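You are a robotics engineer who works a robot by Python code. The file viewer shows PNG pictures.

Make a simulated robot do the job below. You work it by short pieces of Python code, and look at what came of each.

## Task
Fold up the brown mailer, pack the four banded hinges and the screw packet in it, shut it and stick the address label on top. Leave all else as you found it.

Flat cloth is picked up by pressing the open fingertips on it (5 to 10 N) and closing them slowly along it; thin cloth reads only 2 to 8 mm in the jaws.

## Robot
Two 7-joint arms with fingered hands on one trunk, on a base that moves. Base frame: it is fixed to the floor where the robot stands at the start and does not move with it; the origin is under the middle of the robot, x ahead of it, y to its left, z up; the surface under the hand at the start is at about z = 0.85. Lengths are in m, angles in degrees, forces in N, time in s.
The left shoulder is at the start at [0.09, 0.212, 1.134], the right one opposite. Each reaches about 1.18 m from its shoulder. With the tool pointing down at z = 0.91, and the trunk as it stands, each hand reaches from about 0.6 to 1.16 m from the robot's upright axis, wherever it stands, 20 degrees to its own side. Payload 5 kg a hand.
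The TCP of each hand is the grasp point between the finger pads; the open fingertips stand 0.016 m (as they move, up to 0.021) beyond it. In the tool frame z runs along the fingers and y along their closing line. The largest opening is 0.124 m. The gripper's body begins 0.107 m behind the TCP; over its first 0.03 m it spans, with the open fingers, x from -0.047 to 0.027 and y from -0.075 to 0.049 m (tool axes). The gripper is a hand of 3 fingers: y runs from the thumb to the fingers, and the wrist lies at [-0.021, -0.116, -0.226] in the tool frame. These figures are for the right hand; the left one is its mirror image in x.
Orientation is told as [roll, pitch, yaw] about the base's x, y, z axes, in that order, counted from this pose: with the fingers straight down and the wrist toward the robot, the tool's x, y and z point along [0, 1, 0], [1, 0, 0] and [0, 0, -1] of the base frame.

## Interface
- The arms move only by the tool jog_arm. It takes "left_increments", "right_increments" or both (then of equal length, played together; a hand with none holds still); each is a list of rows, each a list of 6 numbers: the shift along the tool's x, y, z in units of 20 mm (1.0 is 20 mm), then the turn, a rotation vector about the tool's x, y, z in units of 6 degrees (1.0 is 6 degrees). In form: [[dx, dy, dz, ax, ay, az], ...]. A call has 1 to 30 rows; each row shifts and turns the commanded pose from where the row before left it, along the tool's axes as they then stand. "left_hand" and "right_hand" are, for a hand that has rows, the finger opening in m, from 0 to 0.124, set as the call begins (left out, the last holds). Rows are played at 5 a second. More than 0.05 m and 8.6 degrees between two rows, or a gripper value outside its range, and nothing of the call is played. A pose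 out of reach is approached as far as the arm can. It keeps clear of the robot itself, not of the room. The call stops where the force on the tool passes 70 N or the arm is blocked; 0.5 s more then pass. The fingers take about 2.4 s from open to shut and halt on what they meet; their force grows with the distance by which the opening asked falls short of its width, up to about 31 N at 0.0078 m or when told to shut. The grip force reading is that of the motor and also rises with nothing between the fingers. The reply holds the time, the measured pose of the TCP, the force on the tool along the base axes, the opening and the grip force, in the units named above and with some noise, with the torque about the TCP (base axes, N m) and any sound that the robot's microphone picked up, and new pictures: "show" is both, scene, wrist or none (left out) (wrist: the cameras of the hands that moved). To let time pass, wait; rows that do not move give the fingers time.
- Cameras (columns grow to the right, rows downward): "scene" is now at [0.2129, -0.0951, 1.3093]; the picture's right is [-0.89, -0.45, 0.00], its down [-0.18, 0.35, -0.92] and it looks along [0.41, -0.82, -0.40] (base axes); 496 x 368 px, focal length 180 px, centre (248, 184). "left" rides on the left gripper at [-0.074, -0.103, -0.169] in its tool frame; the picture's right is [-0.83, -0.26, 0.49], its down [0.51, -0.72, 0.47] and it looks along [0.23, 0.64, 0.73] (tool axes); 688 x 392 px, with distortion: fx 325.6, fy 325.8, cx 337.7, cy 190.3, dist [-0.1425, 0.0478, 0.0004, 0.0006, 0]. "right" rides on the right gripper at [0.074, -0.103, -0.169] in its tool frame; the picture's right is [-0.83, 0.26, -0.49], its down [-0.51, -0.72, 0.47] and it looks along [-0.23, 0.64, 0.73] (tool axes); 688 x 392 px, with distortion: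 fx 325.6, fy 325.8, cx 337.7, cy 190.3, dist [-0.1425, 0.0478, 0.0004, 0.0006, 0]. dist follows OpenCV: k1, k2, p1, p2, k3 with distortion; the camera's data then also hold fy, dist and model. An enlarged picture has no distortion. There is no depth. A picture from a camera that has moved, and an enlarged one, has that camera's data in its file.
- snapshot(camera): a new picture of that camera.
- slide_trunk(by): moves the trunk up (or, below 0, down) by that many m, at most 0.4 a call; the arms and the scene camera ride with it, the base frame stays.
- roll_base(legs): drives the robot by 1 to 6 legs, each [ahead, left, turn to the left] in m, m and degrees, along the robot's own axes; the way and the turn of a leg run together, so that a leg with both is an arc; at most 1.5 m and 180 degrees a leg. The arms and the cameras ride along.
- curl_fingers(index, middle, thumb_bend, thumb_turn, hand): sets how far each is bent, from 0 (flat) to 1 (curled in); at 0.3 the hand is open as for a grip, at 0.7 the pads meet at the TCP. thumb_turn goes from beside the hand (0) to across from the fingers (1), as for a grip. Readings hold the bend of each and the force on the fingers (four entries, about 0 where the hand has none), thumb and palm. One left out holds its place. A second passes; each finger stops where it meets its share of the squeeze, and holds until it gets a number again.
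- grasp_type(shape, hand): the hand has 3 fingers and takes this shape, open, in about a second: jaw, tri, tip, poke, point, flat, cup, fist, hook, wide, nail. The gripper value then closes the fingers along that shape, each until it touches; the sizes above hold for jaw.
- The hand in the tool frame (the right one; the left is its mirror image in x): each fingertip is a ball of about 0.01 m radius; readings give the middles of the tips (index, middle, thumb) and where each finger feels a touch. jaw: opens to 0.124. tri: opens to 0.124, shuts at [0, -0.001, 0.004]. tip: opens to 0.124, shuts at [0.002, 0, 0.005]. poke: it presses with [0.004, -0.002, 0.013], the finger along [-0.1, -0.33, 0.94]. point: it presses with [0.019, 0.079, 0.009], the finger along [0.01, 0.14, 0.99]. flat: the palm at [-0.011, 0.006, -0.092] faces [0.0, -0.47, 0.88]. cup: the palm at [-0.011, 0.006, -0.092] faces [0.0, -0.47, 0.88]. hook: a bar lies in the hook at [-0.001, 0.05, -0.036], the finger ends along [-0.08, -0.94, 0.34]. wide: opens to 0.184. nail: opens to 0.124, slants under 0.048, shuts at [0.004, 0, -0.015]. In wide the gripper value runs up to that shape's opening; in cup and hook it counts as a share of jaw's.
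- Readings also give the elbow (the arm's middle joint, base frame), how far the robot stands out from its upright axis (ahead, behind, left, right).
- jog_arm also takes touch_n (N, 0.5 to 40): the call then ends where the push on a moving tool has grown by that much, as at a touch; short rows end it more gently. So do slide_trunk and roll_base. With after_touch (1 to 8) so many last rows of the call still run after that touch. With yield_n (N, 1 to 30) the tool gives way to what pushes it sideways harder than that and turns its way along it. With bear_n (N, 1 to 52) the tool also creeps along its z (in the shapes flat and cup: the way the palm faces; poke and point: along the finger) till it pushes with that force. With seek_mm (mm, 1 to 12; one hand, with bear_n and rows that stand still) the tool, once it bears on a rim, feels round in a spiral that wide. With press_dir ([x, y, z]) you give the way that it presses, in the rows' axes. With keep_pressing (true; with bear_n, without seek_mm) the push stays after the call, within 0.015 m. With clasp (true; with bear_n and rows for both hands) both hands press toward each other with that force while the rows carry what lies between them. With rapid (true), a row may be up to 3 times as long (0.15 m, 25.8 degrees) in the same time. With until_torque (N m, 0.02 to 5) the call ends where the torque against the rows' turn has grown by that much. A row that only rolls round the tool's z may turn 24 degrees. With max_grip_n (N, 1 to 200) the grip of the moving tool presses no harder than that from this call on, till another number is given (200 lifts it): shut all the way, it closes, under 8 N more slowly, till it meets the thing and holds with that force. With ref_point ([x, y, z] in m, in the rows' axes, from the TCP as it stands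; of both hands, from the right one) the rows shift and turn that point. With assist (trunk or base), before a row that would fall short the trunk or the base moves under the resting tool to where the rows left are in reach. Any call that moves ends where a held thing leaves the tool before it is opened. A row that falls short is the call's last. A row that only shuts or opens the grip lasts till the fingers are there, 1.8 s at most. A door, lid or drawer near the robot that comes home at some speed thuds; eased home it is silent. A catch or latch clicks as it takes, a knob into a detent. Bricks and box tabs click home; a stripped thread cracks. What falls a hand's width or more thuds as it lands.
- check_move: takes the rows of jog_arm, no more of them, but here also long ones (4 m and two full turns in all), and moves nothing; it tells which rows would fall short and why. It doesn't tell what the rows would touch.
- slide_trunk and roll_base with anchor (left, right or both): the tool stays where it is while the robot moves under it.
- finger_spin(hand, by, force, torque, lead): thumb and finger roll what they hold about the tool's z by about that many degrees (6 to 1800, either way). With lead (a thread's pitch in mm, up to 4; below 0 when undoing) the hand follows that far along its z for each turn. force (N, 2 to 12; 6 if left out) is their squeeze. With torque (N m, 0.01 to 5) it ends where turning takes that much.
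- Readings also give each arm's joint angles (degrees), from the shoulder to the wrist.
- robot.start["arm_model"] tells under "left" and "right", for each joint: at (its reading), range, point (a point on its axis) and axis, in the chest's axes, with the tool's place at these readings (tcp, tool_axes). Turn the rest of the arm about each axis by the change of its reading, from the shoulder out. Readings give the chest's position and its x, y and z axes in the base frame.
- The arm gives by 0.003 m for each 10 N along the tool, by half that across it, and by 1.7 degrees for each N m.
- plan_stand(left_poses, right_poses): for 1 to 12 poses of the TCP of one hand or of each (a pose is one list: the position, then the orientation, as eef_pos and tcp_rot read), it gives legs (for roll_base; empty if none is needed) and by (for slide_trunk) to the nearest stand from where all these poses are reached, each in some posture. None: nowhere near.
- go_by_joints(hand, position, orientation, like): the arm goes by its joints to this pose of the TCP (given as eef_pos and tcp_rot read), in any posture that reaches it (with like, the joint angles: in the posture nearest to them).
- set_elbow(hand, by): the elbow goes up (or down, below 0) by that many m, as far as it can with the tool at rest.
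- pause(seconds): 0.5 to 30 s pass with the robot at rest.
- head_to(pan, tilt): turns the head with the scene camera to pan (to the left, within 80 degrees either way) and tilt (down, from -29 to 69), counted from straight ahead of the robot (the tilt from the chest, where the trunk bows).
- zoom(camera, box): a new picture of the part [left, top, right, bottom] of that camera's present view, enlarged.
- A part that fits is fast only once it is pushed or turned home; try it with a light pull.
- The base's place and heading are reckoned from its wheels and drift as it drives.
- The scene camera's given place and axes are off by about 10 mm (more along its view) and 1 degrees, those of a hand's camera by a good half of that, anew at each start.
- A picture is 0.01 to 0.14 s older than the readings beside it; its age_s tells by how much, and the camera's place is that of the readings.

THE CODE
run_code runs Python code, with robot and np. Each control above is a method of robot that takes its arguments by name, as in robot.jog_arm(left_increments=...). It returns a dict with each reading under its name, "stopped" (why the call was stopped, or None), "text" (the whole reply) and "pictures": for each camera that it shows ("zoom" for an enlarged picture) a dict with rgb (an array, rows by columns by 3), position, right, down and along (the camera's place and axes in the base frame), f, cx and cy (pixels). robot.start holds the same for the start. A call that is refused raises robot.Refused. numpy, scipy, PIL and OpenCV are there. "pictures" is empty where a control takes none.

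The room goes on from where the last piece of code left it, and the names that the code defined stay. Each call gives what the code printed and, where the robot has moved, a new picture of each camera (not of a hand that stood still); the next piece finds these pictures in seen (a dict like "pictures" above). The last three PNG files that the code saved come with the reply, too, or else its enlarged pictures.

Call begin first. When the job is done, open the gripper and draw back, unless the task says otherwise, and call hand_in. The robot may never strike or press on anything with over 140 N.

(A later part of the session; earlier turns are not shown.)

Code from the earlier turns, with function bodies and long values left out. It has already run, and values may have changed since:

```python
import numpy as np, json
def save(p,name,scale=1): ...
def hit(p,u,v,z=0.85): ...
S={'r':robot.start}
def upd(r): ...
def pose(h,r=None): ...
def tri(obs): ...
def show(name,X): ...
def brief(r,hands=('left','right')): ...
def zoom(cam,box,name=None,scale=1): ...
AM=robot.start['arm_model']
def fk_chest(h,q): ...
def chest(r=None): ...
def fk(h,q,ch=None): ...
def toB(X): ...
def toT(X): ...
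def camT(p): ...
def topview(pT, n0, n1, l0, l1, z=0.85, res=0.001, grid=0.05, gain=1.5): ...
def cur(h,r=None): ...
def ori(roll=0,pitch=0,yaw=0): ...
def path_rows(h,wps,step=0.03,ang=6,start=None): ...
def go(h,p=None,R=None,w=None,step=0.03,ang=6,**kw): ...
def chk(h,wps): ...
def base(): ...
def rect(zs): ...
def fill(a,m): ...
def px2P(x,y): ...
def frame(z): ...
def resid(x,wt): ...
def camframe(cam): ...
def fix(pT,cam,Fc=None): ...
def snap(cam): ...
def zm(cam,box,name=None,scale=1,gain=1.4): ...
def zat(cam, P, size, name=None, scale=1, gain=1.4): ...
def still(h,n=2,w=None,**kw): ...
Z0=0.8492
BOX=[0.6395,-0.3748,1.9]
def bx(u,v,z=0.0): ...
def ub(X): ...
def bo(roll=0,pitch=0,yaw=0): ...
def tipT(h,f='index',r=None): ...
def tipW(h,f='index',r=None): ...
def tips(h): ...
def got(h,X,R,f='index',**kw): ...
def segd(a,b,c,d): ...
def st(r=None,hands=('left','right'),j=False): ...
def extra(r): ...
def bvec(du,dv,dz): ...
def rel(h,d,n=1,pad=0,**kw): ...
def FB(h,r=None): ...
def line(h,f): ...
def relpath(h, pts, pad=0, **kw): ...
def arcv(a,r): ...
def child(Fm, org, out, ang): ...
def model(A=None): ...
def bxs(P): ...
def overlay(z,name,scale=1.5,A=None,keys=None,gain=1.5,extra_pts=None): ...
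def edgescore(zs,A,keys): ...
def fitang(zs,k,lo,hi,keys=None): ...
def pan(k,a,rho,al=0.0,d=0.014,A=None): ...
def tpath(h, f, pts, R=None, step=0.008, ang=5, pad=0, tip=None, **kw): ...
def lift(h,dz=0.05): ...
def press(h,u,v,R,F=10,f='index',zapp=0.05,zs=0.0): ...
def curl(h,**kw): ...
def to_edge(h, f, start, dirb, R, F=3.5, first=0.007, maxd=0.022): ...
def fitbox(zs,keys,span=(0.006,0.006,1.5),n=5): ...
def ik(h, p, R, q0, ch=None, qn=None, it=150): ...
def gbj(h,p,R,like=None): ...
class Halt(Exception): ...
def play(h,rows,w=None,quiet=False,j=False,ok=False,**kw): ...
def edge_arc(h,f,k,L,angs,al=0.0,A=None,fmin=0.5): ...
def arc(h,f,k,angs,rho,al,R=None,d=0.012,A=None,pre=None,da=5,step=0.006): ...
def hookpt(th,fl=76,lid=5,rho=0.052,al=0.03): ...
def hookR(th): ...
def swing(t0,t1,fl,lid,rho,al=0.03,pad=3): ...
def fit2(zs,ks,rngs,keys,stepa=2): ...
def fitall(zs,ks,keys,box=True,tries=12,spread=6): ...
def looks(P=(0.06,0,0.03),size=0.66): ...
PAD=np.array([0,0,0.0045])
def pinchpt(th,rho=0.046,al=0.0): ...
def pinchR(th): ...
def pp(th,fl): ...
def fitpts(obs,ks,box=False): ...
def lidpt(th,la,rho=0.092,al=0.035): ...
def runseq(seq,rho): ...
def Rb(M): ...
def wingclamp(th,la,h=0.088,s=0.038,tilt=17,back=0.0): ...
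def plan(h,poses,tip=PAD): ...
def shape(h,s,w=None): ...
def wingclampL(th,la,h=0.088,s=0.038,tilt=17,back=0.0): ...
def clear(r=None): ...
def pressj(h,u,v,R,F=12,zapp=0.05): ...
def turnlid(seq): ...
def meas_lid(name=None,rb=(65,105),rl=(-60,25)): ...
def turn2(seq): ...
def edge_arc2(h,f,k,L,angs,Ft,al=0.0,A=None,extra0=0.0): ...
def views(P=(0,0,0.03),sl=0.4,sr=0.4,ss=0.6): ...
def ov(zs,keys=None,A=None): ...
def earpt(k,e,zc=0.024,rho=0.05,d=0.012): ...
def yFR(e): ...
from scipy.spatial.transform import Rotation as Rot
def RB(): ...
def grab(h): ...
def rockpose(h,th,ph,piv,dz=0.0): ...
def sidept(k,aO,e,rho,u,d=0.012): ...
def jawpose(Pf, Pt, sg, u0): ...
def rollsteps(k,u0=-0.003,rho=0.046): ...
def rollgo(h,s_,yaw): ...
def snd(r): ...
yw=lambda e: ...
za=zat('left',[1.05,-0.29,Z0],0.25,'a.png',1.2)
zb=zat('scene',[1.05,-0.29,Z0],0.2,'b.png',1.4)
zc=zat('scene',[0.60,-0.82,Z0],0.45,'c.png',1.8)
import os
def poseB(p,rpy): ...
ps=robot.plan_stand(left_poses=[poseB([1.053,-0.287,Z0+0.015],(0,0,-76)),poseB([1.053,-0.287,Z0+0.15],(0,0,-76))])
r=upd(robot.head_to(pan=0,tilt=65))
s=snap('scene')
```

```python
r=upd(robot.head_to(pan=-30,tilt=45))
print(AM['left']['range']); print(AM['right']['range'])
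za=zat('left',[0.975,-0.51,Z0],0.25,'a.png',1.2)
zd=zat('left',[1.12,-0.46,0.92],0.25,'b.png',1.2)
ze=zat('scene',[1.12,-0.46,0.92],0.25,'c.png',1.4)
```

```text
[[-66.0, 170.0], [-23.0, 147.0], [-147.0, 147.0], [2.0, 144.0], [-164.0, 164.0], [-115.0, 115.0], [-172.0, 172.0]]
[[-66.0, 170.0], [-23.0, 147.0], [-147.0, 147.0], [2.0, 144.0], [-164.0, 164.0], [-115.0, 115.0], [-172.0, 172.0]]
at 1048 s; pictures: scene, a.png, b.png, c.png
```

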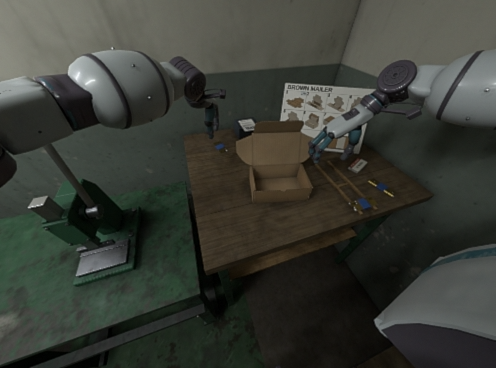

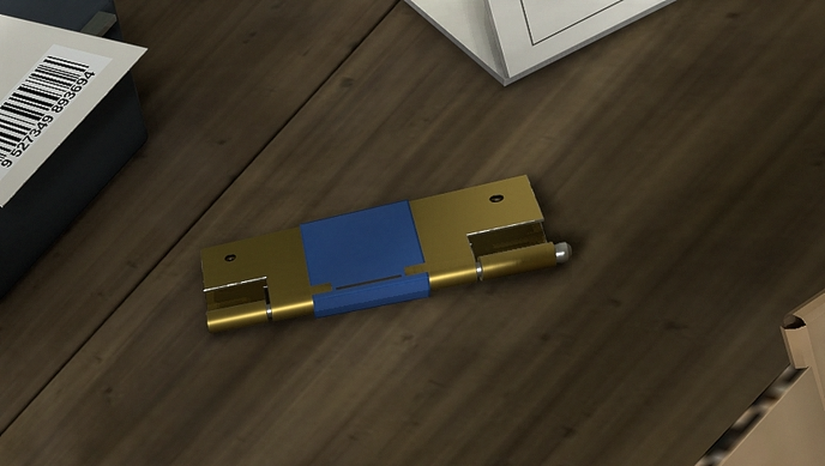

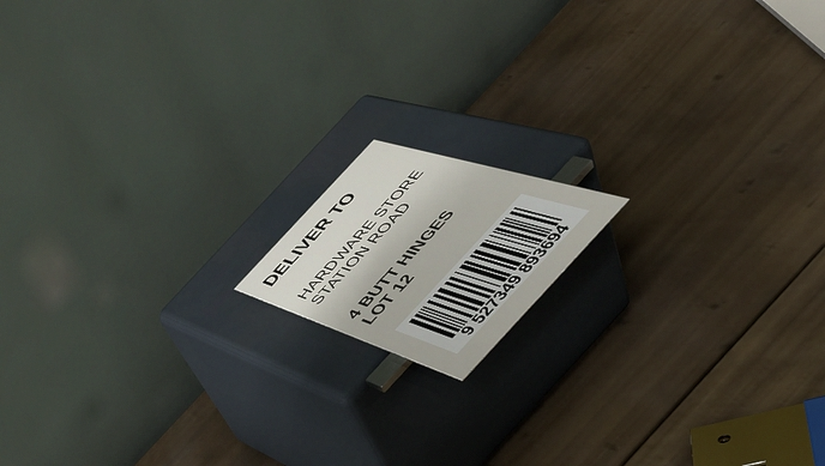

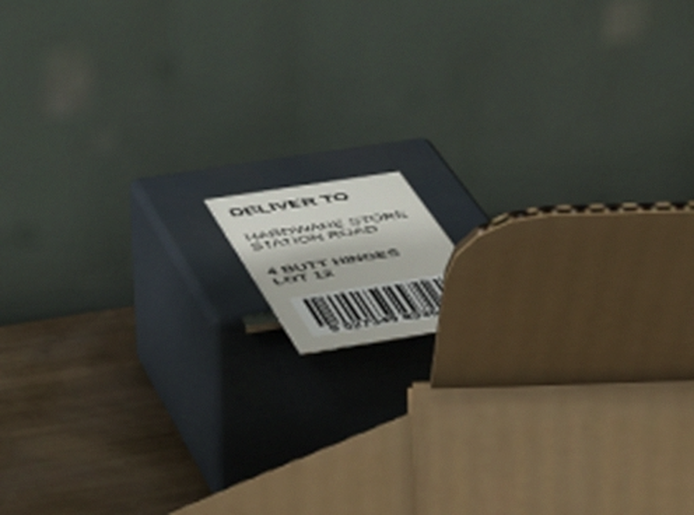

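```python
for nm,a,h in [('leaf1',(201,248),0.004),('leaf2',(527,176),0.004),('pin1',(207,322),0.005),('pin2',(560,252),0.005),('sheet corner',(508,85),0.0),('disp corner',(146,140),0)]:
    print(nm,hit(za,a[0]/1.2,a[1]/1.2,Z0+h).round(4))
for nm,a,b in [('label far L',(234,290),(205,199)),('label far R',(374,140),(400,171)),('label near L',(463,381),(300,355)),('bar L',(378,387),(247,324))]:
    P,e=tri([(zd,a[0]/1.2,a[1]/1.2),(ze,b[0]/1.4,b[1]/1.4)]); print(nm,(P-[0,0,Z0]).round(4),e)
print('label near R',hit(zd,630/1.2,198/1.2,P[2]).round(4))
def chest_at(n,l,hd,dz=0):
    c,C=chest(); n0,l0,h0=base(); cT=toT(c); a=np.radians(hd-h0); M=Rot.from_rotvec([0,0,a]).as_matrix()
    cT2=np.array([n,l,0])+M@(cT-np.array([n0,l0,0]))+[0,0,dz]
    return toB(cT2),M@C
def evalstand(n,l,hd,tasks):
    ch=chest_at(n,l,hd); print('stand',n,l,hd)
    for nm,h,p,R in tasks:
        q0=[95,10,-78,78,92,-65,-48] if h=='left' else [76,85,-66,104,120,-50,-60]
        q,e=ik(h,np.array(p),R,q0,ch); pts=toT(fk(h,q,ch)[2])
        if h=='left': c=(min(segd(pts[i],pts[k],[0.71,0.185,0.94],[0.777,0.179,1.282]) for i,k in((1,3),(3,5))),min(segd(pts[i],pts[k],[0.66,0.25,0.8],[0.66,0.25,1.04]) for i,k in((1,3),(3,5))))
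        else: c=(min(segd(pts[1],pts[3],[0.04,l_,0.8],[0.04,l_,1.9]) for l_ in (-0.62,-0.7,-0.8,-0.9)),)
        print('  %-8s'%nm,q.round(0),'e%.3f'%e,'el',pts[3].round(2),np.round(c,2))
zg=Z0+0.015
tasks=[('h1','left',[1.053,-0.287,zg],ori(0,0,-76)),('h2','left',[0.975,-0.51,zg],ori(0,0,-35)),('boxL','left',bx(0,0.02,0.02),bo(0,0,-90)),('boxR','right',bx(0,-0.02,0.02),bo(0,0,90)),
       ('h3L','left',[0.517,-0.742,zg+0.012],ori(0,0,0)),('h3R','right',[0.517,-0.742,zg+0.012],ori(0,0,0)),('h4L','left',[0.578,-0.895,zg],ori(0,0,-72)),('h4R','right',[0.578,-0.895,zg],ori(0,0,108)),('pkR','right',[0.72,-0.885,zg],ori(0,0,26))]
for stnd in [(0.026,-0.193,12.7),(0.18,-0.25,5),(0.18,-0.33,-5),(0.12,-0.25,-15)]: evalstand(*stnd,tasks)
```

```text
leaf1 [ 1.0283 -0.4792  0.8532]
leaf2 [ 0.955  -0.5483  0.8532]
pin1 [ 1.0033 -0.4528  0.8542]
pin2 [ 0.9291 -0.5245  0.8542]
sheet corner [ 0.9855 -0.5848  0.8492]
disp corner [ 1.0888 -0.5173  0.8492]
label far L [ 1.1598 -0.4171  0.079 ] [0.0005, 0.0005]
label far R [ 1.1654 -0.4936  0.077 ] [0.0006, 0.0006]
label near L [ 1.0492 -0.4223  0.0766] [0.0001, 0.0001]
bar L [ 1.0749 -0.41    0.0756] [0.0006, 0.0006]
label near R [ 1.0534 -0.4987  0.9248]
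stand 0.026 -0.193 12.7
  h1       [ 99. -18. -69.  13.  95. -62. -68.] e0.118 el [ 0.5  -0.05  1.15] [0.28 0.34]
  h2       [101. -23. -91.  13.  79. -44.   2.] e0.331 el [ 0.5  -0.09  1.16] [0.34 0.39]
  boxL     [ 94.  -6. -81.  69.  91. -65. -46.] e0.000 el [0.49 0.04 1.09] [0.28 0.27]
  boxR     [ 76.  83. -67. 106. 112. -51. -57.] e0.000 el [ 0.32 -0.82  1.21] [0.18]
  h3L      [  74.  -23.  -90.   69.   13. -103.   84.] e0.321 el [ 0.41 -0.11  0.98] [0.43 0.44]
  h3R      [ 18. 128. -63. 125. 128.  23. -10.] e0.000 el [ 0.27 -0.76  1.53] [0.17]
  h4L      [ 88. -23. -90.  44.  57. -55.  10.] e0.473 el [ 0.46 -0.1   1.06] [0.39 0.41]
  h4R      [  70.   93.  -72.   67.  134.  -89. -131.] e0.000 el [ 0.26 -0.85  1.26] [0.15]
  pkR      [ 69.  96. -73.  76. 138. -37. -59.] e0.000 el [ 0.24 -0.85  1.28] [0.15]
stand 0.18 -0.25 5
  h1       [ 96.  12. -74.  56.  93. -61. -46.] e0.000 el [0.67 0.07 1.11] [0.13 0.2 ]
  h2       [ 96.  -1. -83.  71.  48. -59.  37.] e0.000 el [ 0.68 -0.04  1.1 ] [0.23 0.29]
  boxL     [ 91.  16. -84. 106.  80. -60. -22.] e0.000 el [0.65 0.1  1.07] [0.12 0.15]
  boxR     [ 74.  82. -70. 128.  95. -46. -38.] e0.000 el [ 0.39 -0.91  1.2 ] [0.26]
  h3L      [  64.  -23.  -92.   87.    3. -115.   89.] e0.149 el [ 0.51 -0.23  0.93] [0.45 0.48]
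  h3R      [  96.  128. -110.  141.   39.  -27.   44.] e0.000 el [ 0.04 -0.87  1.34] [0.03]
  h4L      [ 83. -23. -90.  66.  42. -63.  27.] e0.235 el [ 0.61 -0.22  1.03] [0.42 0.45]
  h4R      [  68.  103.  -76.   94.  133.  -77. -127.] e0.000 el [ 0.26 -0.93  1.32] [0.22]
  pkR      [ 68. 105. -76. 101. 130. -26. -52.] e0.000 el [ 0.25 -0.93  1.33] [0.22]
stand 0.18 -0.33 -5
  h1       [ 93.  33. -71.  69.  96. -61. -45.] e0.000 el [0.68 0.07 1.11] [0.13 0.19]
  h2       [ 93.  21. -79.  87.  46. -61.  40.] e0.000 el [ 0.7  -0.03  1.09] [0.21 0.28]
  boxL     [ 89.  37. -81. 117.  81. -58. -22.] e0.000 el [0.65 0.1  1.08] [0.12 0.15]
  boxR     [ 81.  59. -73. 125.  83. -55. -25.] e0.000 el [ 0.43 -0.96  1.11] [0.2]
  h3L      [  93.  -20.  -99.  103.   38. -115.  120.] e0.000 el [ 0.65 -0.35  1.09] [0.51 0.55]
  h3R      [ 82. 107. -95. 144.  23. -41.  68.] e0.059 el [ 0.1  -1.    1.32] [0.08]
  h4L      [ 89. -18. -90.  83.  43. -64.  37.] e0.000 el [ 0.65 -0.34  1.07] [0.51 0.54]
  h4R      [  72.   90.  -68.  103.  122.  -79. -110.] e0.000 el [ 0.22 -1.03  1.25] [0.18]
  pkR      [ 73.  90. -70. 109.  95. -34. -19.] e0.000 el [ 0.22 -1.03  1.25] [0.18]
stand 0.12 -0.25 -15
  h1       [ 93.  35. -69.  61.  96. -60. -46.] e0.000 el [0.68 0.07 1.12] [0.13 0.19]
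  h2       [ 95.  22. -78.  77.  48. -59.  39.] e0.000 el [ 0.69 -0.03  1.11] [0.22 0.29]
  boxL     [ 89.  38. -79. 110.  82. -57. -21.] e0.000 el [0.66 0.1  1.09] [0.11 0.16]
  boxR     [ 85.  48. -72. 109.  93. -62. -42.] e0.000 el [ 0.34 -0.87  1.1 ] [0.15]
  h3L      [  85.  -15.  -87.   91.   25. -115.  106.] e0.000 el [ 0.58 -0.32  1.04] [0.5  0.52]
  h3R      [ 72.  92. -72. 134.  46. -41.  46.] e0.000 el [ 0.03 -0.94  1.26] [0.01]
  h4L      [ 94. -17. -87.  68.  49. -58.  32.] e0.000 el [ 0.6  -0.34  1.1 ] [0.5  0.53]
  h4R      [  83.   67.  -66.   80.  113.  -96. -112.] e0.000 el [ 0.2  -0.93  1.16] [0.11]
  pkR      [ 83.  69. -68.  88.  98. -48. -32.] e0.000 el [ 0.19 -0.94  1.16] [0.11]
at 1048 s; pictures: none, as the robot has not moved
```

```python
rng=np.random.default_rng(0)
def search(h,p,R,ch=None,n=60):
    lim=np.array(AM[h]['range']); out=[]
    for i in range(n):
        q0=rng.uniform(lim[:,0]*0.8,lim[:,1]*0.8); q0[0]=rng.uniform(20,130); q0[1]=rng.uniform(20,120); q0[2]=rng.uniform(-120,-20); q0[3]=rng.uniform(60,130)
        q,e=ik(h,np.array(p),R,q0,ch,it=80)
        if e<0.001:
            pts=toT(fk(h,q,ch)[2]); c=min(segd(pts[1],pts[3],[0.04,l_,0.8],[0.04,l_,1.9]) for l_ in (-0.62,-0.7,-0.8,-0.9))
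            m=min((q-lim[:,0]).min(),(lim[:,1]-q).min()); out.append((round(c,3),round(m),q.round(0).tolist(),pts[3].round(2).tolist()))
    return sorted(out,reverse=True)
for yaw in (0,180):
    print('yaw',yaw)
    for o in search('right',[0.517,-0.742,zg+0.012],ori(0,0,yaw))[:14]: print('  ',o)
st(j=True)
```

```text
yaw 0
   (np.float64(0.219), 0, [-1.0, 135.0, -57.0, 125.0, -61.0, -36.0, -172.0], [0.37, -0.7, 1.54])
   (np.float64(0.219), 0, [-1.0, 135.0, -57.0, 125.0, -61.0, -36.0, -172.0], [0.37, -0.7, 1.54])
   (np.float64(0.219), 0, [-1.0, 135.0, -57.0, 125.0, -61.0, -36.0, -172.0], [0.37, -0.7, 1.54])
   (np.float64(0.18), 18, [15.0, 129.0, -61.0, 125.0, 125.0, 25.0, -6.0], [0.29, -0.75, 1.53])
   (np.float64(0.165), 5, [21.0, 127.0, -64.0, 125.0, -50.0, -21.0, 167.0], [0.26, -0.77, 1.52])
   (np.float64(0.163), 19, [22.0, 127.0, -64.0, 125.0, 131.0, 21.0, -14.0], [0.26, -0.77, 1.52])
   (np.float64(0.152), 19, [27.0, 125.0, -66.0, 125.0, 136.0, 18.0, -21.0], [0.24, -0.78, 1.51])
   (np.float64(0.144), 19, [30.0, 125.0, -67.0, 125.0, 140.0, 17.0, -26.0], [0.22, -0.79, 1.51])
   (np.float64(0.144), 19, [30.0, 125.0, -67.0, 125.0, 140.0, 17.0, -26.0], [0.22, -0.79, 1.51])
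   (np.float64(0.143), 19, [30.0, 125.0, -68.0, 125.0, 140.0, 17.0, -27.0], [0.22, -0.79, 1.51])
   (np.float64(0.143), 19, [30.0, 125.0, -68.0, 125.0, 140.0, 17.0, -27.0], [0.22, -0.79, 1.51])
   (np.float64(0.138), 19, [33.0, 124.0, -69.0, 125.0, 144.0, 16.0, -32.0], [0.21, -0.79, 1.5])
   (np.float64(0.137), 19, [33.0, 124.0, -69.0, 125.0, -35.0, -15.0, 147.0], [0.21, -0.79, 1.5])
   (np.float64(0.136), 10, [21.0, 15.0, 64.0, 125.0, -141.0, 105.0, 153.0], [0.15, -0.54, 0.81])
yaw 180
   (np.float64(0.255), 0, [75.0, -2.0, 73.0, 105.0, 87.0, 115.0, -93.0], [0.51, -0.32, 0.96])
   (np.float64(0.255), 0, [75.0, -2.0, 73.0, 105.0, -93.0, -115.0, 87.0], [0.51, -0.32, 0.96])
   (np.float64(0.253), 0, [-22.0, 147.0, -34.0, 105.0, -18.0, 53.0, -19.0], [0.5, -0.59, 1.5])
   (np.float64(0.253), 0, [-22.0, 147.0, -34.0, 105.0, -18.0, 53.0, -19.0], [0.5, -0.59, 1.5])
   (np.float64(0.253), 0, [-22.0, 147.0, -34.0, 105.0, -18.0, 53.0, -19.0], [0.5, -0.59, 1.5])
   (np.float64(0.244), 0, [-16.0, 139.0, -29.0, 105.0, 149.0, -57.0, 172.0], [0.46, -0.65, 1.5])
   (np.float64(0.244), 0, [-16.0, 139.0, -29.0, 105.0, 149.0, -57.0, 172.0], [0.46, -0.65, 1.5])
   (np.float64(0.244), 0, [-16.0, 139.0, -29.0, 105.0, 148.0, -57.0, 172.0], [0.46, -0.65, 1.5])
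   (np.float64(0.2), 29, [-1.0, 118.0, -22.0, 105.0, -57.0, 74.0, 11.0], [0.35, -0.77, 1.44])
   (np.float64(0.192), 32, [2.0, 115.0, -22.0, 105.0, -60.0, 77.0, 13.0], [0.34, -0.79, 1.42])
   (np.float64(0.168), 26, [16.0, 104.0, -24.0, 105.0, -69.0, 89.0, 19.0], [0.29, -0.83, 1.36])
   (np.float64(0.167), 26, [17.0, 104.0, -25.0, 105.0, -70.0, 89.0, 19.0], [0.29, -0.83, 1.36])
   (np.float64(0.16), 21, [27.0, 100.0, -31.0, 105.0, -73.0, 94.0, 20.0], [0.27, -0.84, 1.33])
   (np.float64(0.158), 20, [30.0, 99.0, -33.0, 105.0, -74.0, 95.0, 21.0], [0.27, -0.84, 1.32])
t=1048.4
  l p=[0.927, -0.25, 1.0194] rpy=[-0.2, 0.2, -20.0] F=[-0.2, -0.5, -0.3] w=0.0394 gf=0.1 el=[0.52, 0.12, 1.28] j=[118.0, 3.0, -97.0, 65.0, 74.0, -54.0, 37.0] ff=[0.0, 0.1, 0.0, 0.0, 0.0, 0.0]
  r p=[0.637, -0.6116, 1.026] rpy=[-0.2, 0.3, 79.0] F=[-0.1, -0.4, 0.1] w=0.0795 gf=0.0 el=[0.21, -0.85, 1.32] j=[71.0, 100.0, -53.0, 107.0, 129.0, -64.0, -68.0] ff=[0.1, 0.0, 0.1, 0.0, 0.1, 0.1]
  clear {'lever': 0.223, 'press': 0.307, 'shelf': 0.135, 'elbz': 0.468}
at 1048 s; pictures: none, as the robot has not moved
```

```python
tasks=[('h1','left',[1.053,-0.287,zg],ori(0,0,-76)),('h1up','left',[1.053,-0.287,zg+0.12],ori(0,0,-76)),('h2','left',[0.977,-0.4995,zg],ori(0,0,-47)),('boxL','left',bx(-0.06,0.02,0.02),bo(0,0,-90)),('boxLup','left',bx(-0.06,0.02,0.15),bo(0,0,-90)),('boxR','right',bx(-0.06,-0.02,0.02),bo(0,0,90)),
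       ('h3R90','right',[0.517,-0.742,zg+0.005],ori(0,0,90)),('h4R','right',[0.578,-0.895,zg],ori(0,0,108)),('pkR','right',[0.72,-0.885,zg],ori(0,0,26))]
for stnd in [(0.026,-0.193,12.7),(0.13,-0.22,0),(0.14,-0.24,4),(0.15,-0.28,4)]: evalstand(*stnd,tasks)
```

```text
stand 0.026 -0.193 12.7
  h1       [ 99. -18. -69.  13.  95. -62. -68.] e0.118 el [ 0.5  -0.05  1.15] [0.28 0.34]
  h1up     [107. -18. -68.  13.  97. -68. -64.] e0.099 el [ 0.52 -0.05  1.21] [0.28 0.36]
  h2       [100. -22. -84.  13.  84. -45. -18.] e0.295 el [ 0.5  -0.08  1.15] [0.33 0.38]
  boxL     [ 93.  -1. -83.  82.  88. -63. -37.] e0.000 el [0.49 0.08 1.08] [0.27 0.25]
  boxLup   [101.  -2. -78.  86.  93. -69. -31.] e0.000 el [0.51 0.08 1.15] [0.26 0.25]
  boxR     [ 74.  88. -69. 115. 110. -45. -53.] e0.000 el [ 0.29 -0.84  1.24] [0.17]
  h3R90    [  70.  107.  -79.  101.  141.  -60. -109.] e0.000 el [ 0.17 -0.86  1.34] [0.11]
  h4R      [  70.   93.  -72.   67.  134.  -89. -131.] e0.000 el [ 0.26 -0.85  1.26] [0.15]
  pkR      [ 69.  96. -73.  76. 138. -37. -59.] e0.000 el [ 0.24 -0.85  1.28] [0.15]
stand 0.13 -0.22 0
  h1       [ 97.   9. -72.  44.  95. -62. -52.] e0.000 el [0.65 0.04 1.12] [0.17 0.23]
  h1up     [104.  12. -71.  50.  96. -68. -45.] e0.000 el [0.67 0.06 1.18] [0.15 0.24]
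  h2       [ 98.   0. -82.  59.  62. -51.  15.] e0.000 el [ 0.65 -0.04  1.12] [0.24 0.3 ]
  boxL     [ 91.  20. -84. 108.  78. -59. -17.] e0.000 el [0.62 0.12 1.07] [0.13 0.14]
  boxLup   [100.  19. -78. 112.  86. -65. -12.] e0.000 el [0.65 0.11 1.14] [0.12 0.17]
  boxR     [ 76.  77. -70. 126.  96. -49. -40.] e0.000 el [ 0.31 -0.89  1.18] [0.2]
  h3R90    [  69.  102.  -73.  113.  130.  -59. -100.] e0.000 el [ 0.16 -0.91  1.32] [0.12]
  h4R      [  72.   90.  -68.   83.  126.  -87. -123.] e0.000 el [ 0.23 -0.91  1.25] [0.17]
  pkR      [ 71.  92. -68.  91. 119. -37. -45.] e0.000 el [ 0.22 -0.91  1.26] [0.17]
stand 0.14 -0.24 4
  h1       [ 98.   6. -72.  43.  96. -63. -53.] e0.000 el [0.65 0.03 1.13] [0.18 0.24]
  h1up     [104.   8. -71.  49.  96. -68. -46.] e0.000 el [0.66 0.05 1.18] [0.16 0.25]
  h2       [ 98.  -2. -83.  60.  63. -51.  14.] e0.000 el [ 0.65 -0.05  1.12] [0.25 0.31]
  boxL     [ 91.  18. -85. 109.  78. -60. -19.] e0.000 el [0.61 0.12 1.07] [0.14 0.15]
  boxLup   [ 99.  17. -78. 113.  86. -66. -13.] e0.000 el [0.64 0.11 1.14] [0.13 0.17]
  boxR     [ 74.  82. -70. 130.  93. -45. -37.] e0.000 el [ 0.34 -0.91  1.2 ] [0.22]
  h3R90    [  69.  108.  -78.  117.  133.  -54. -103.] e0.000 el [ 0.18 -0.92  1.35] [0.14]
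  h4R      [  69.   97.  -72.   88.  131.  -81. -124.] e0.000 el [ 0.24 -0.92  1.29] [0.19]
  pkR      [ 69.  99. -72.  96. 125. -31. -47.] e0.000 el [ 0.24 -0.92  1.3 ] [0.19]
stand 0.15 -0.28 4
  h1       [ 97.  11. -72.  49.  96. -63. -52.] e0.000 el [0.65 0.03 1.12] [0.18 0.23]
  h1up     [103.  13. -71.  54.  97. -69. -46.] e0.000 el [0.66 0.05 1.17] [0.16 0.24]
  h2       [ 97.   3. -83.  67.  62. -52.  15.] e0.000 el [ 0.66 -0.04  1.11] [0.24 0.3 ]
  boxL     [ 90.  23. -84. 113.  78. -60. -19.] e0.000 el [0.6  0.12 1.07] [0.15 0.15]
  boxLup   [ 99.  22. -78. 117.  87. -66. -14.] e0.000 el [0.63 0.11 1.14] [0.14 0.17]
  boxR     [ 75.  78. -71. 132.  86. -46. -28.] e0.000 el [ 0.37 -0.94  1.18] [0.22]
  h3R90    [ 68. 108. -78. 122. 131. -50. -98.] e0.000 el [ 0.19 -0.96  1.35] [0.16]
  h4R      [  69.   99.  -72.   95.  130.  -77. -121.] e0.000 el [ 0.24 -0.96  1.3 ] [0.2]
  pkR      [ 68. 100. -71. 102. 118. -27. -39.] e0.000 el [ 0.24 -0.96  1.31] [0.19]
at 1048 s; pictures: none, as the robot has not moved
```

```python
r=still('right',4,0.04)
tpath('right','index',[[-0.002,-0.105,0.13],[-0.002,-0.105,0.052]],bo(0,0,90),step=0.015,pad=1,tip=PAD)
r=still('right',8,0.0,max_grip_n=16); tips('right'); print(FB('right').round(1),r['right_grip_width'],snd(r))
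p0=cur('right')[0]
r=rel('right',[0,0,0.001],n=1,quiet=True)
r=rel('right',[-0.078,0.0,0],n=12,pad=3,j=True); print(FB('right').round(1),snd(r))
d=cur('right')[0]-p0; BOX[0]+=d[0]; BOX[1]+=d[1]
r=rel('right',[0,0,-0.001],n=1,quiet=True)
r=still('right',8,0.045); print(snd(r))
r=lift('right',0.10); st(j=True)
zs=views((0.03,0,0.05),0.4,0.4,0.5)
fitbox([zs[0],zs[2]],['F','B','L','R','Ls','Rs','lid'],(0.008,0.008,4),7); ov(zs)
```

```text
r index [-8.4, -74.4, 50.8] F [0.4, -0.2, -0.4] ff [0.1, 0.0, 0.0, 0.0, 0.1, 0.0] touch None 
   right tips(box mm): [[-7.7, -94.5, 50.1], [15.5, -93.9, 50.2], [-0.2, -118.6, 51.0]] ff [8.5, 4.7, 0.0, 0.0, 13.2, 0.1] bend [0.7, 0.7, 0.67, 1.0]
[0.2 0.2 0.2] 0.0069 []
t=1060.2
  r p=[0.5904, -0.5657, 0.9061] rpy=[-0.1, -0.2, 78.5] F=[-0.2, 0.5, 0.3] w=0.0068 gf=15.7 el=[0.22, -0.85, 1.31] j=[67.0, 99.0, -66.0, 115.0, 125.0, -46.0, -71.0] ff=[8.6, 4.7, 0.1, 0.0, 13.3, 0.0]
  clear {'lever': 0.222, 'press': 0.308, 'shelf': 0.139, 'elbz': 0.463}
[-0.4  0.  -0.5] []
[]
t=1065.8
  l p=[0.9275, -0.2502, 1.0197] rpy=[-0.2, 0.2, -20.0] F=[-0.2, 0.7, 0.2] w=0.0394 gf=0.0 el=[0.52, 0.12, 1.28] j=[119.0, 3.0, -97.0, 65.0, 74.0, -54.0, 37.0] ff=[0.0, 0.1, 0.0, 0.0, 0.1, 0.0]
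  r p=[0.5898, -0.5625, 1.0033] rpy=[-0.1, -0.2, 78.5] F=[-0.9, 0.0, 0.4] w=0.0448 gf=0.1 el=[0.2, -0.86, 1.33] j=[71.0, 104.0, -57.0, 118.0, 128.0, -55.0, -65.0] ff=[0.2, 0.0, 0.0, 0.1, 0.0, 0.0]
  clear {'lever': 0.223, 'press': 0.308, 'shelf': 0.126, 'elbz': 0.484}
BOX [0.6108, -0.4617, -11.37]
at 1066 s; pictures: scene, right, a.png, b.png, c.png
```

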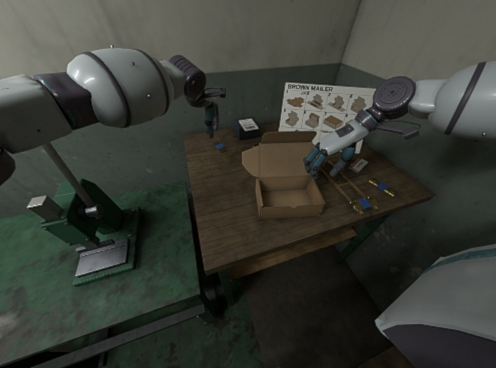

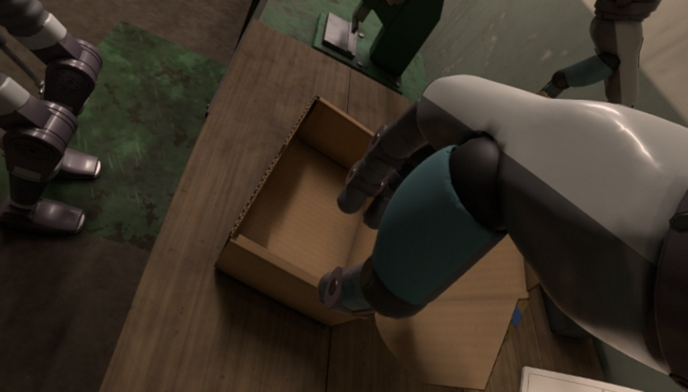

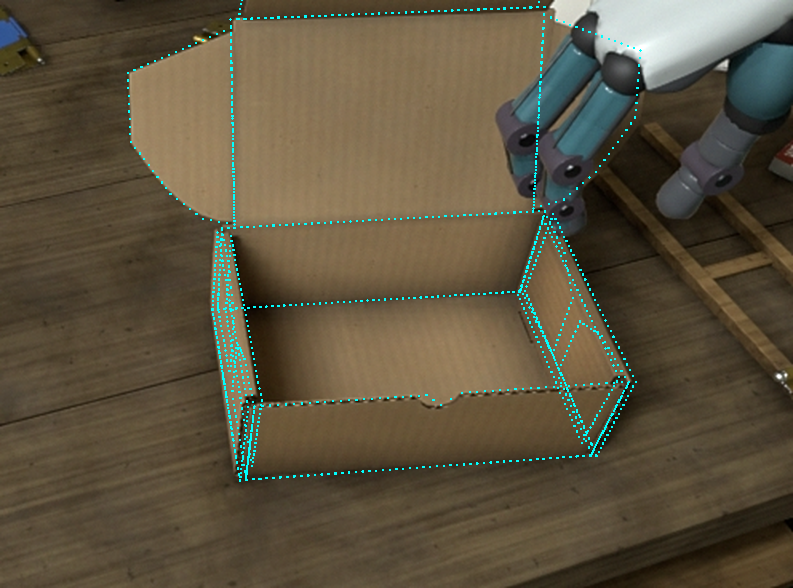

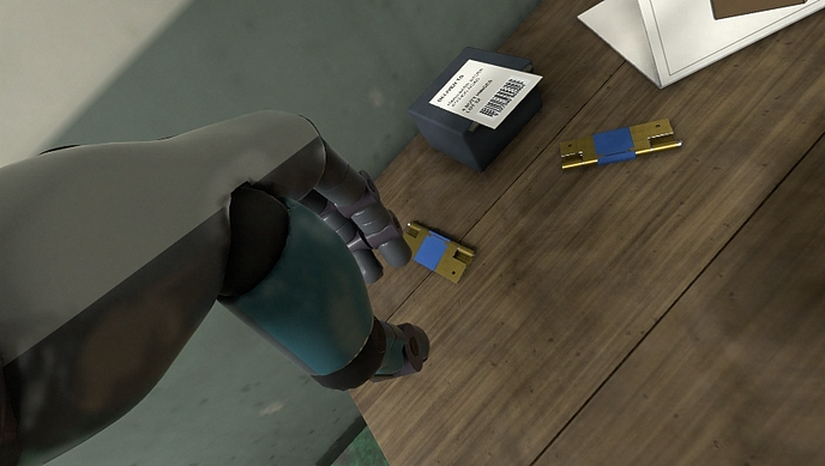

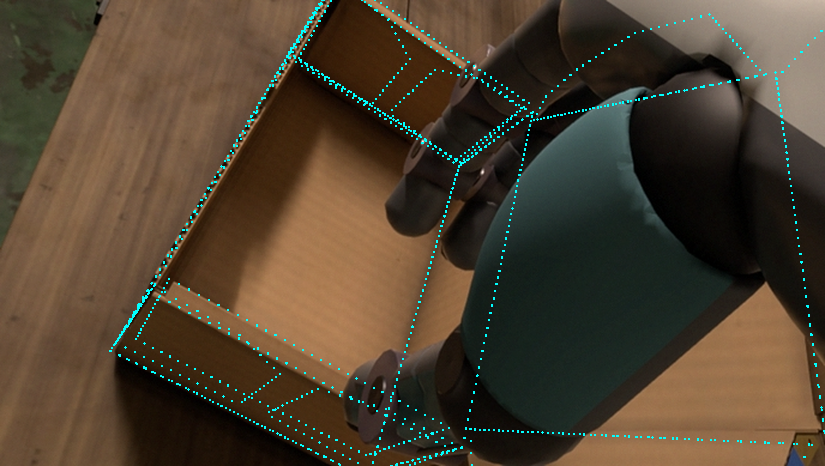

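```python
r=rel('left',[-0.02,0.04,0.03],n=3,pad=1,quiet=True)
r=upd(robot.roll_base(legs=[[0.1045,-0.073,-8.7]],anchor='right')); print(r['stopped'],base()); extra(r)
st(j=True)
zs=views((0.03,0,0.05),0.4,0.4,0.5)
old=list(BOX); fitbox([zs[0],zs[2]],['F','B','L','R','Ls','Rs','lid'],(0.008,0.008,2),7); print(old); ov(zs)
```

```text
None (np.float64(0.1385), np.float64(-0.2502), 4.0)
t=1070.4
  l p=[1.0087, -0.3979, 1.0511] rpy=[-0.1, 0.3, -28.6] F=[0.4, 0.1, -0.9] w=0.0394 gf=0.0 el=[0.66, 0.04, 1.3] j=[120.0, 9.0, -95.0, 73.0, 74.0, -56.0, 38.0] ff=[0.0, 0.1, 0.1, 0.0, 0.0, 0.0]
  r p=[0.5901, -0.5619, 1.0031] rpy=[0.1, 0.0, 78.7] F=[-0.1, 0.5, 0.0] w=0.0448 gf=0.1 el=[0.23, -0.93, 1.31] j=[69.0, 100.0, -52.0, 133.0, 118.0, -52.0, -51.0] ff=[0.0, 0.0, 0.1, 0.0, 0.0, 0.0]
  clear {'lever': 0.18, 'press': 0.33, 'shelf': 0.186, 'elbz': 0.462}
BOX [0.6134, -0.4597, -11.83]
[0.6108, -0.4617, -11.37]
at 1070 s; pictures: scene, left, a.png, b.png, c.png
```

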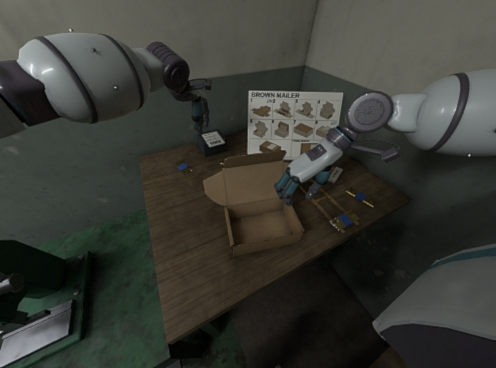

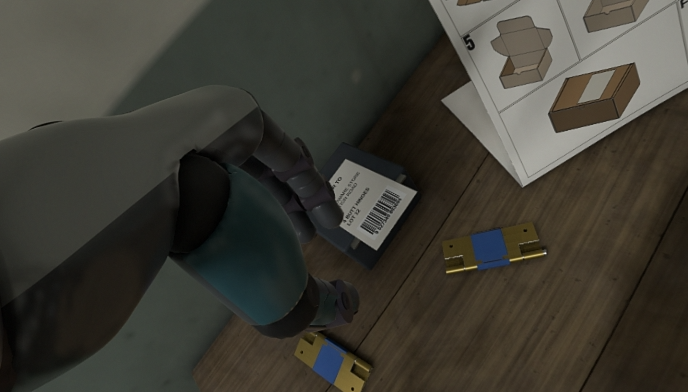

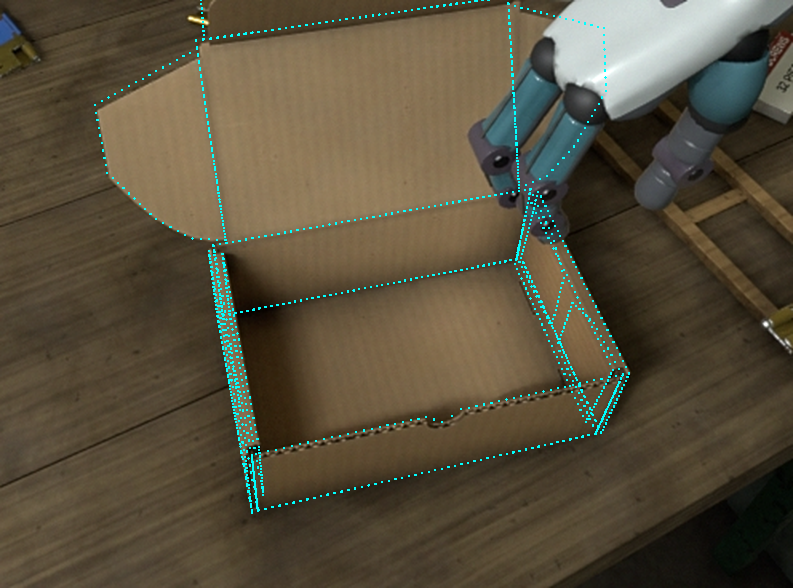

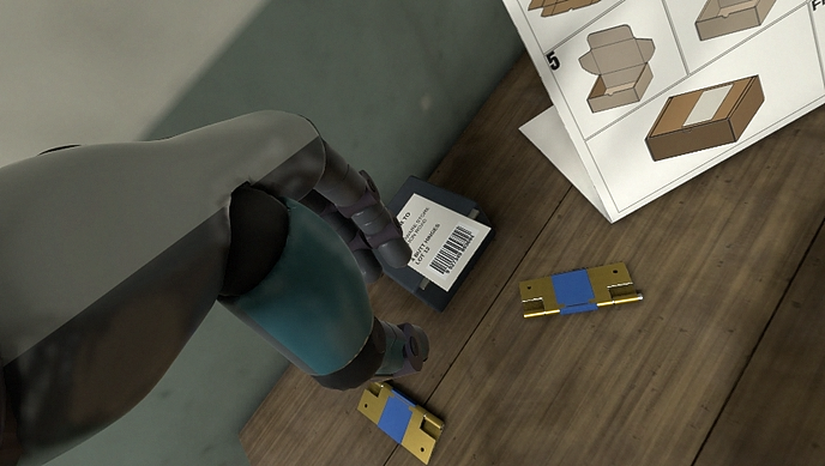

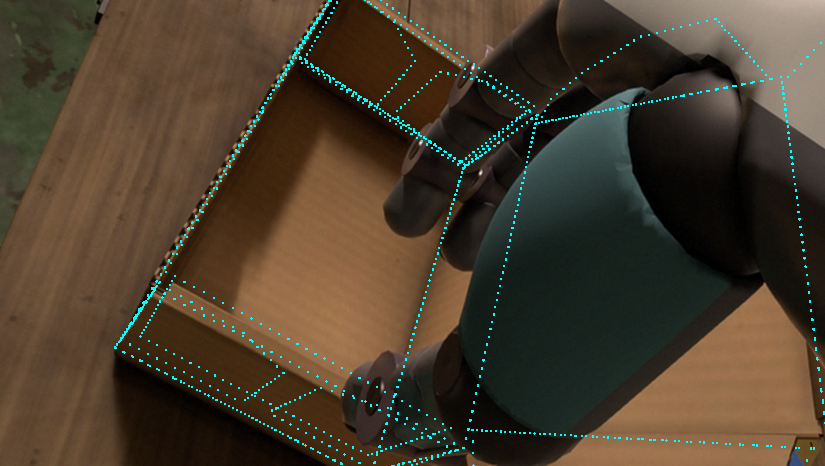

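```python
BOX[:]=[0.612,-0.4615,-11.5]
wps=[(np.array([0.58,-0.72,Z0+0.15]),ori(0,0,90)),(np.array([0.578,-0.895,Z0+0.10]),ori(0,0,107))]
chk('right',wps+[(np.array([0.578,-0.895,Z0+0.012]),ori(0,0,107))])
go('right',*wps[0],step=0.025,j=True)
go('right',*wps[1],w=0.06,step=0.025,j=True); still('right',2)
za=zat('right',[0.578,-0.895,Z0],0.22,'a.png',1.2,gain=1.7); zb=zat('scene',[0.578,-0.895,Z0],0.25,'b.png',1.5,gain=1.7)
```

```text
every row is in reach
t=1072.2
  r p=[0.5791, -0.7197, 1.0007] rpy=[-0.2, -0.1, 90.1] F=[0.2, -1.0, -0.3] w=0.0448 gf=0.0 el=[0.19, -0.92, 1.35] j=[71.0, 108.0, -60.0, 118.0, 134.0, -66.0, -87.0] ff=[0.1, 0.0, 0.0, 0.1, 0.1, 0.0]
  clear {'lever': 0.181, 'press': 0.33, 'shelf': 0.147, 'elbz': 0.502}
t=1074.3
  r p=[0.5785, -0.8946, 0.9478] rpy=[0.0, -0.2, 106.9] F=[-0.2, -0.2, -1.5] w=0.0586 gf=0.1 el=[0.22, -0.93, 1.32] j=[69.0, 102.0, -63.0, 93.0, 133.0, -86.0, -119.0] ff=[0.1, 0.1, 0.1, 0.1, 0.1, 0.0]
  clear {'lever': 0.18, 'press': 0.33, 'shelf': 0.18, 'elbz': 0.471}
at 1075 s; pictures: scene, right, a.png, b.png
```

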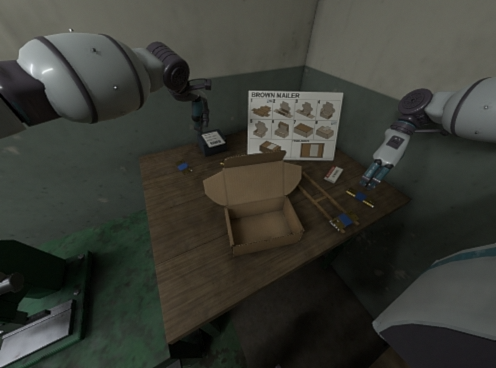

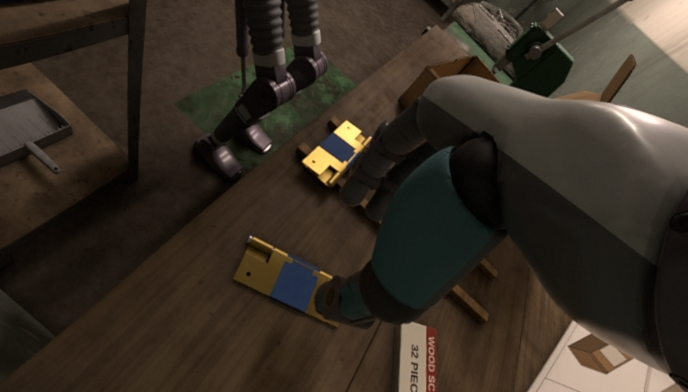

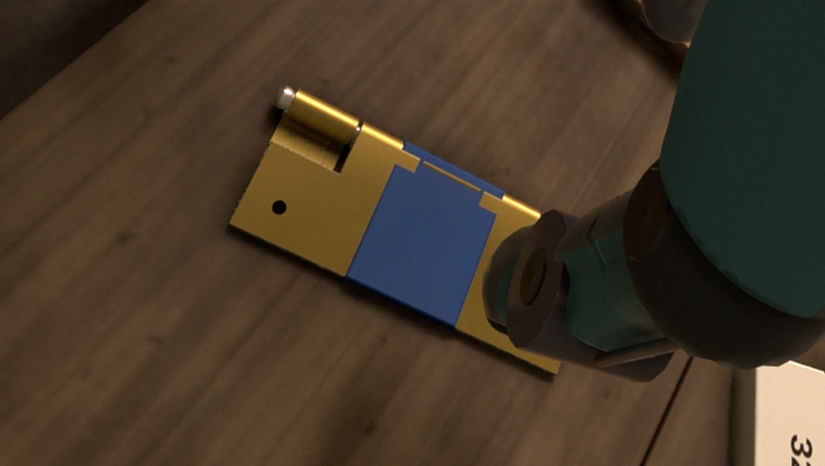

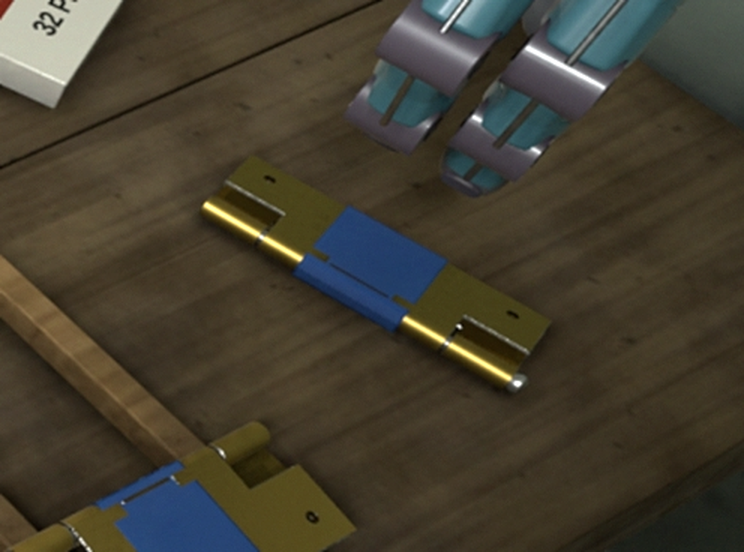

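```python
pts={}
for nm,a,b in [('leaf near',(229,224),(551,321)),('leaf far',(557,373),(249,155)),('pin head',(284,98),(517,383)),('hole',(279,207),(513,314))]:
    P,e=tri([(za,a[0]/1.2,a[1]/1.2),(zb,b[0]/1.5,b[1]/1.5)]); print(nm,(P-[0,0,Z0]).round(4),e, 'R',hit(za,a[0]/1.2,a[1]/1.2,Z0+0.005)[:2].round(4),'S',hit(zb,b[0]/1.5,b[1]/1.5,Z0+0.005)[:2].round(4))
def hinge_from(z,s,c1,c2,pin,h=0.005,z0=0.0):
    A=hit(z,c1[0]/s,c1[1]/s,Z0+z0+h); B=hit(z,c2[0]/s,c2[1]/s,Z0+z0+h); Pn=hit(z,pin[0]/s,pin[1]/s,Z0+z0+0.005)
    a=(B-A)/np.linalg.norm(B-A); nrm=np.array([-a[1],a[0],0]); wd=(Pn-A)@nrm
    if wd<0: nrm=-nrm; wd=-wd
    C=(A+B)/2+nrm*(wd+0.005)/2
    print('centre',C.round(4),'len %.4f width %.4f'%(np.linalg.norm(B-A),wd+0.005),'leaf->knuckle dir %.1f'%np.degrees(np.arctan2(nrm[1],nrm[0]))); return C,np.degrees(np.arctan2(nrm[1],nrm[0]))
C1,a1=hinge_from(za,1.2,(229,224),(557,373),(284,98))
C2,a2=hinge_from(zb,1.5,(551,321),(249,155),(517,383))
print(S['r']['right_fingertips'])
```

```text
leaf near [ 5.391e-01 -9.337e-01 -2.000e-04] [0.0002, 0.0002] R [ 0.539  -0.9355] S [ 0.5376 -0.9275]
leaf far [ 6.361e-01 -9.007e-01 -1.000e-04] [0.0002, 0.0002] R [ 0.6342 -0.9031] S [ 0.6337 -0.895 ]
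pin head [ 0.5251 -0.8987  0.0021] [0.0003, 0.0003] R [ 0.525  -0.9002] S [ 0.5245 -0.8954]
hole [ 0.5456 -0.9221  0.002 ] [0.0003, 0.0003] R [ 0.5452 -0.9234] S [ 0.5448 -0.9186]
centre [ 0.5797 -0.899   0.8542] len 0.1005 width 0.0430 leaf->knuckle dir 108.8
centre [ 0.5793 -0.8925  0.8542] len 0.1014 width 0.0395 leaf->knuckle dir 108.7
[[0.0093, 0.0398, 0.0048], [-0.0154, 0.0402, 0.0041], [0.0003, -0.0411, 0.0041]]
at 1075 s; pictures: none, as the robot has not moved
```

```python
def pick(h,C,yaw,w,zapp=0.035,grip=200,back=0.0008,zt=0.012):
    R=ori(0,0,yaw)
    go(h,np.array([C[0],C[1],Z0+zapp+0.02]),R,w=w,step=0.02,quiet=True); still(h,1)
    go(h,np.array([C[0],C[1],Z0+0.024]),R,step=0.01,quiet=True); still(h,2)
    r=rel(h,[0,0,-(0.024-zt)],n=8,touch_n=2,quiet=True); p=cur(h)[0]; print('touch' if r['stopped'] else 'no touch',(p-[0,0,Z0]).round(4),r[h+'_force'],r[h+'_finger forces'])
    r=still(h,2); F=r[h+'_mean force'][2]; print('Fz',F)
    rel(h,[0,0,back+max(F,0)*0.0003],n=1,pad=1,quiet=True)
    r=still(h,7,0.0,max_grip_n=grip); print('closed',r[h+'_grip_width'],r[h+'_grip_force'],r[h+'_finger forces'],r[h+'_mean force'],r[h+'_touch'],(cur(h)[0]-[0,0,Z0]).round(4))
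    return r
r=pick('right',(0.5805,-0.897),108.8,0.06)
r=rel('right',[0,0,0.03],n=6,pad=3); print(r['right_mean force'],r['right_grip_width'],r['right_touch'])
za=zat('right',[0.578,-0.895,Z0+0.03],0.22,'a.png',1.2,gain=1.7); zb=zat('scene',[0.578,-0.895,Z0+0.03],0.25,'b.png',1.5,gain=1.7)
```

```text
touch [ 0.58   -0.895   0.0178] [0.3, 0.3, 0.8] [0.4, 0.0, 0.2, 0.0, 0.1, 0.1]
Fz 0.39
closed 0.0132 31.0 [0.0, 2.6, 0.1, 0.0, 0.0, 0.0] [-0.32, 0.24, 1.94] [None, [-0.022, 0.0065, 0.0113], None] [ 0.5777 -0.8949  0.0194]
   > stopped in row 3 (right hand): the held thing left the tool; the commanded pose is now the measured one
t=1084.7 STOP: stopped in row 3 (right hand): the held thing left the tool; the commanded pose is now the measured one
  r p=[0.5775, -0.8979, 0.8744] rpy=[-0.1, 0.1, 109.2] F=[-0.2, 0.2, 1.2] w=0.0016 gf=0.0 el=[0.24, -0.93, 1.29] j=[65.0, 98.0, -67.0, 90.0, 131.0, -81.0, -124.0] ff=[0.0, 0.1, 0.0, 0.0, 0.0, 0.0]
{'lever': 0.181, 'press': 0.333, 'shelf': 0.189, 'elbz': 0.442}
Traceback (most recent call last):
  File "code143", line 11, in <module>
    r=rel('right',[0,0,0.03],n=6,pad=3); print(r['right_mean force'],r['right_grip_width'],r['right_touch'])
  File "code27", line 10, in rel
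    return play(h,[row]*n+[[0]*6]*pad,**kw)
  File "code45", line 12, in play
    if not ok: raise Halt(r['stopped'] or 'reach/clearance')
               ^^^^^^^^^^^^^^^^^^^^^^^^^^^^^^^^^^^^^^^^^^^^^
Halt: stopped in row 3 (right hand): the held thing left the tool; the commanded pose is now the measured one
at 1085 s; pictures: scene, right
```

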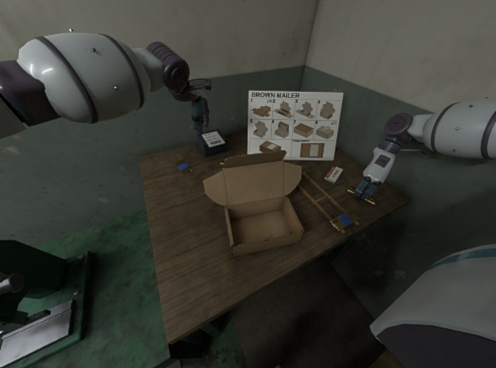

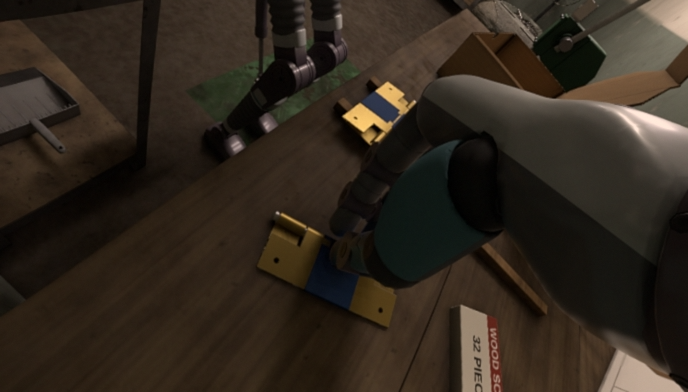

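```python
lift('right',0.04)
shape('right','nail',0.056); r=upd(robot.pause(seconds=1.0)); print(r['right_fingertips'],r['right_bend'],r['right_grip_width'])
r=still('right',6,0.051); print(r['right_fingertips'],r['right_bend'],r['right_grip_width'])
r=still('right',6,0.047); print(r['right_fingertips'],r['right_bend'],r['right_grip_width'])
za=zat('right',[0.578,-0.895,Z0+0.01],0.22,'a.png',1.2,gain=1.7); zb=zat('scene',[0.578,-0.895,Z0+0.04],0.25,'b.png',1.5,gain=1.7)
```

```text
[[0.0025, 0.0376, -0.0087], [-0.0125, -0.0038, -0.0574], [0.0015, -0.0389, -0.01]] [0.57, 0.93, 0.42, 1.0] 0.0557
[[0.0019, 0.0354, -0.0114], [-0.0125, -0.0038, -0.0574], [0.0031, -0.0358, -0.0137]] [0.61, 0.93, 0.44, 1.0] 0.0511
[[0.0028, 0.0322, -0.014], [-0.0128, -0.0048, -0.0569], [0.0025, -0.0344, -0.0154]] [0.64, 0.93, 0.45, 1.0] 0.0476
at 1095 s; pictures: scene, right, a.png, b.png
```

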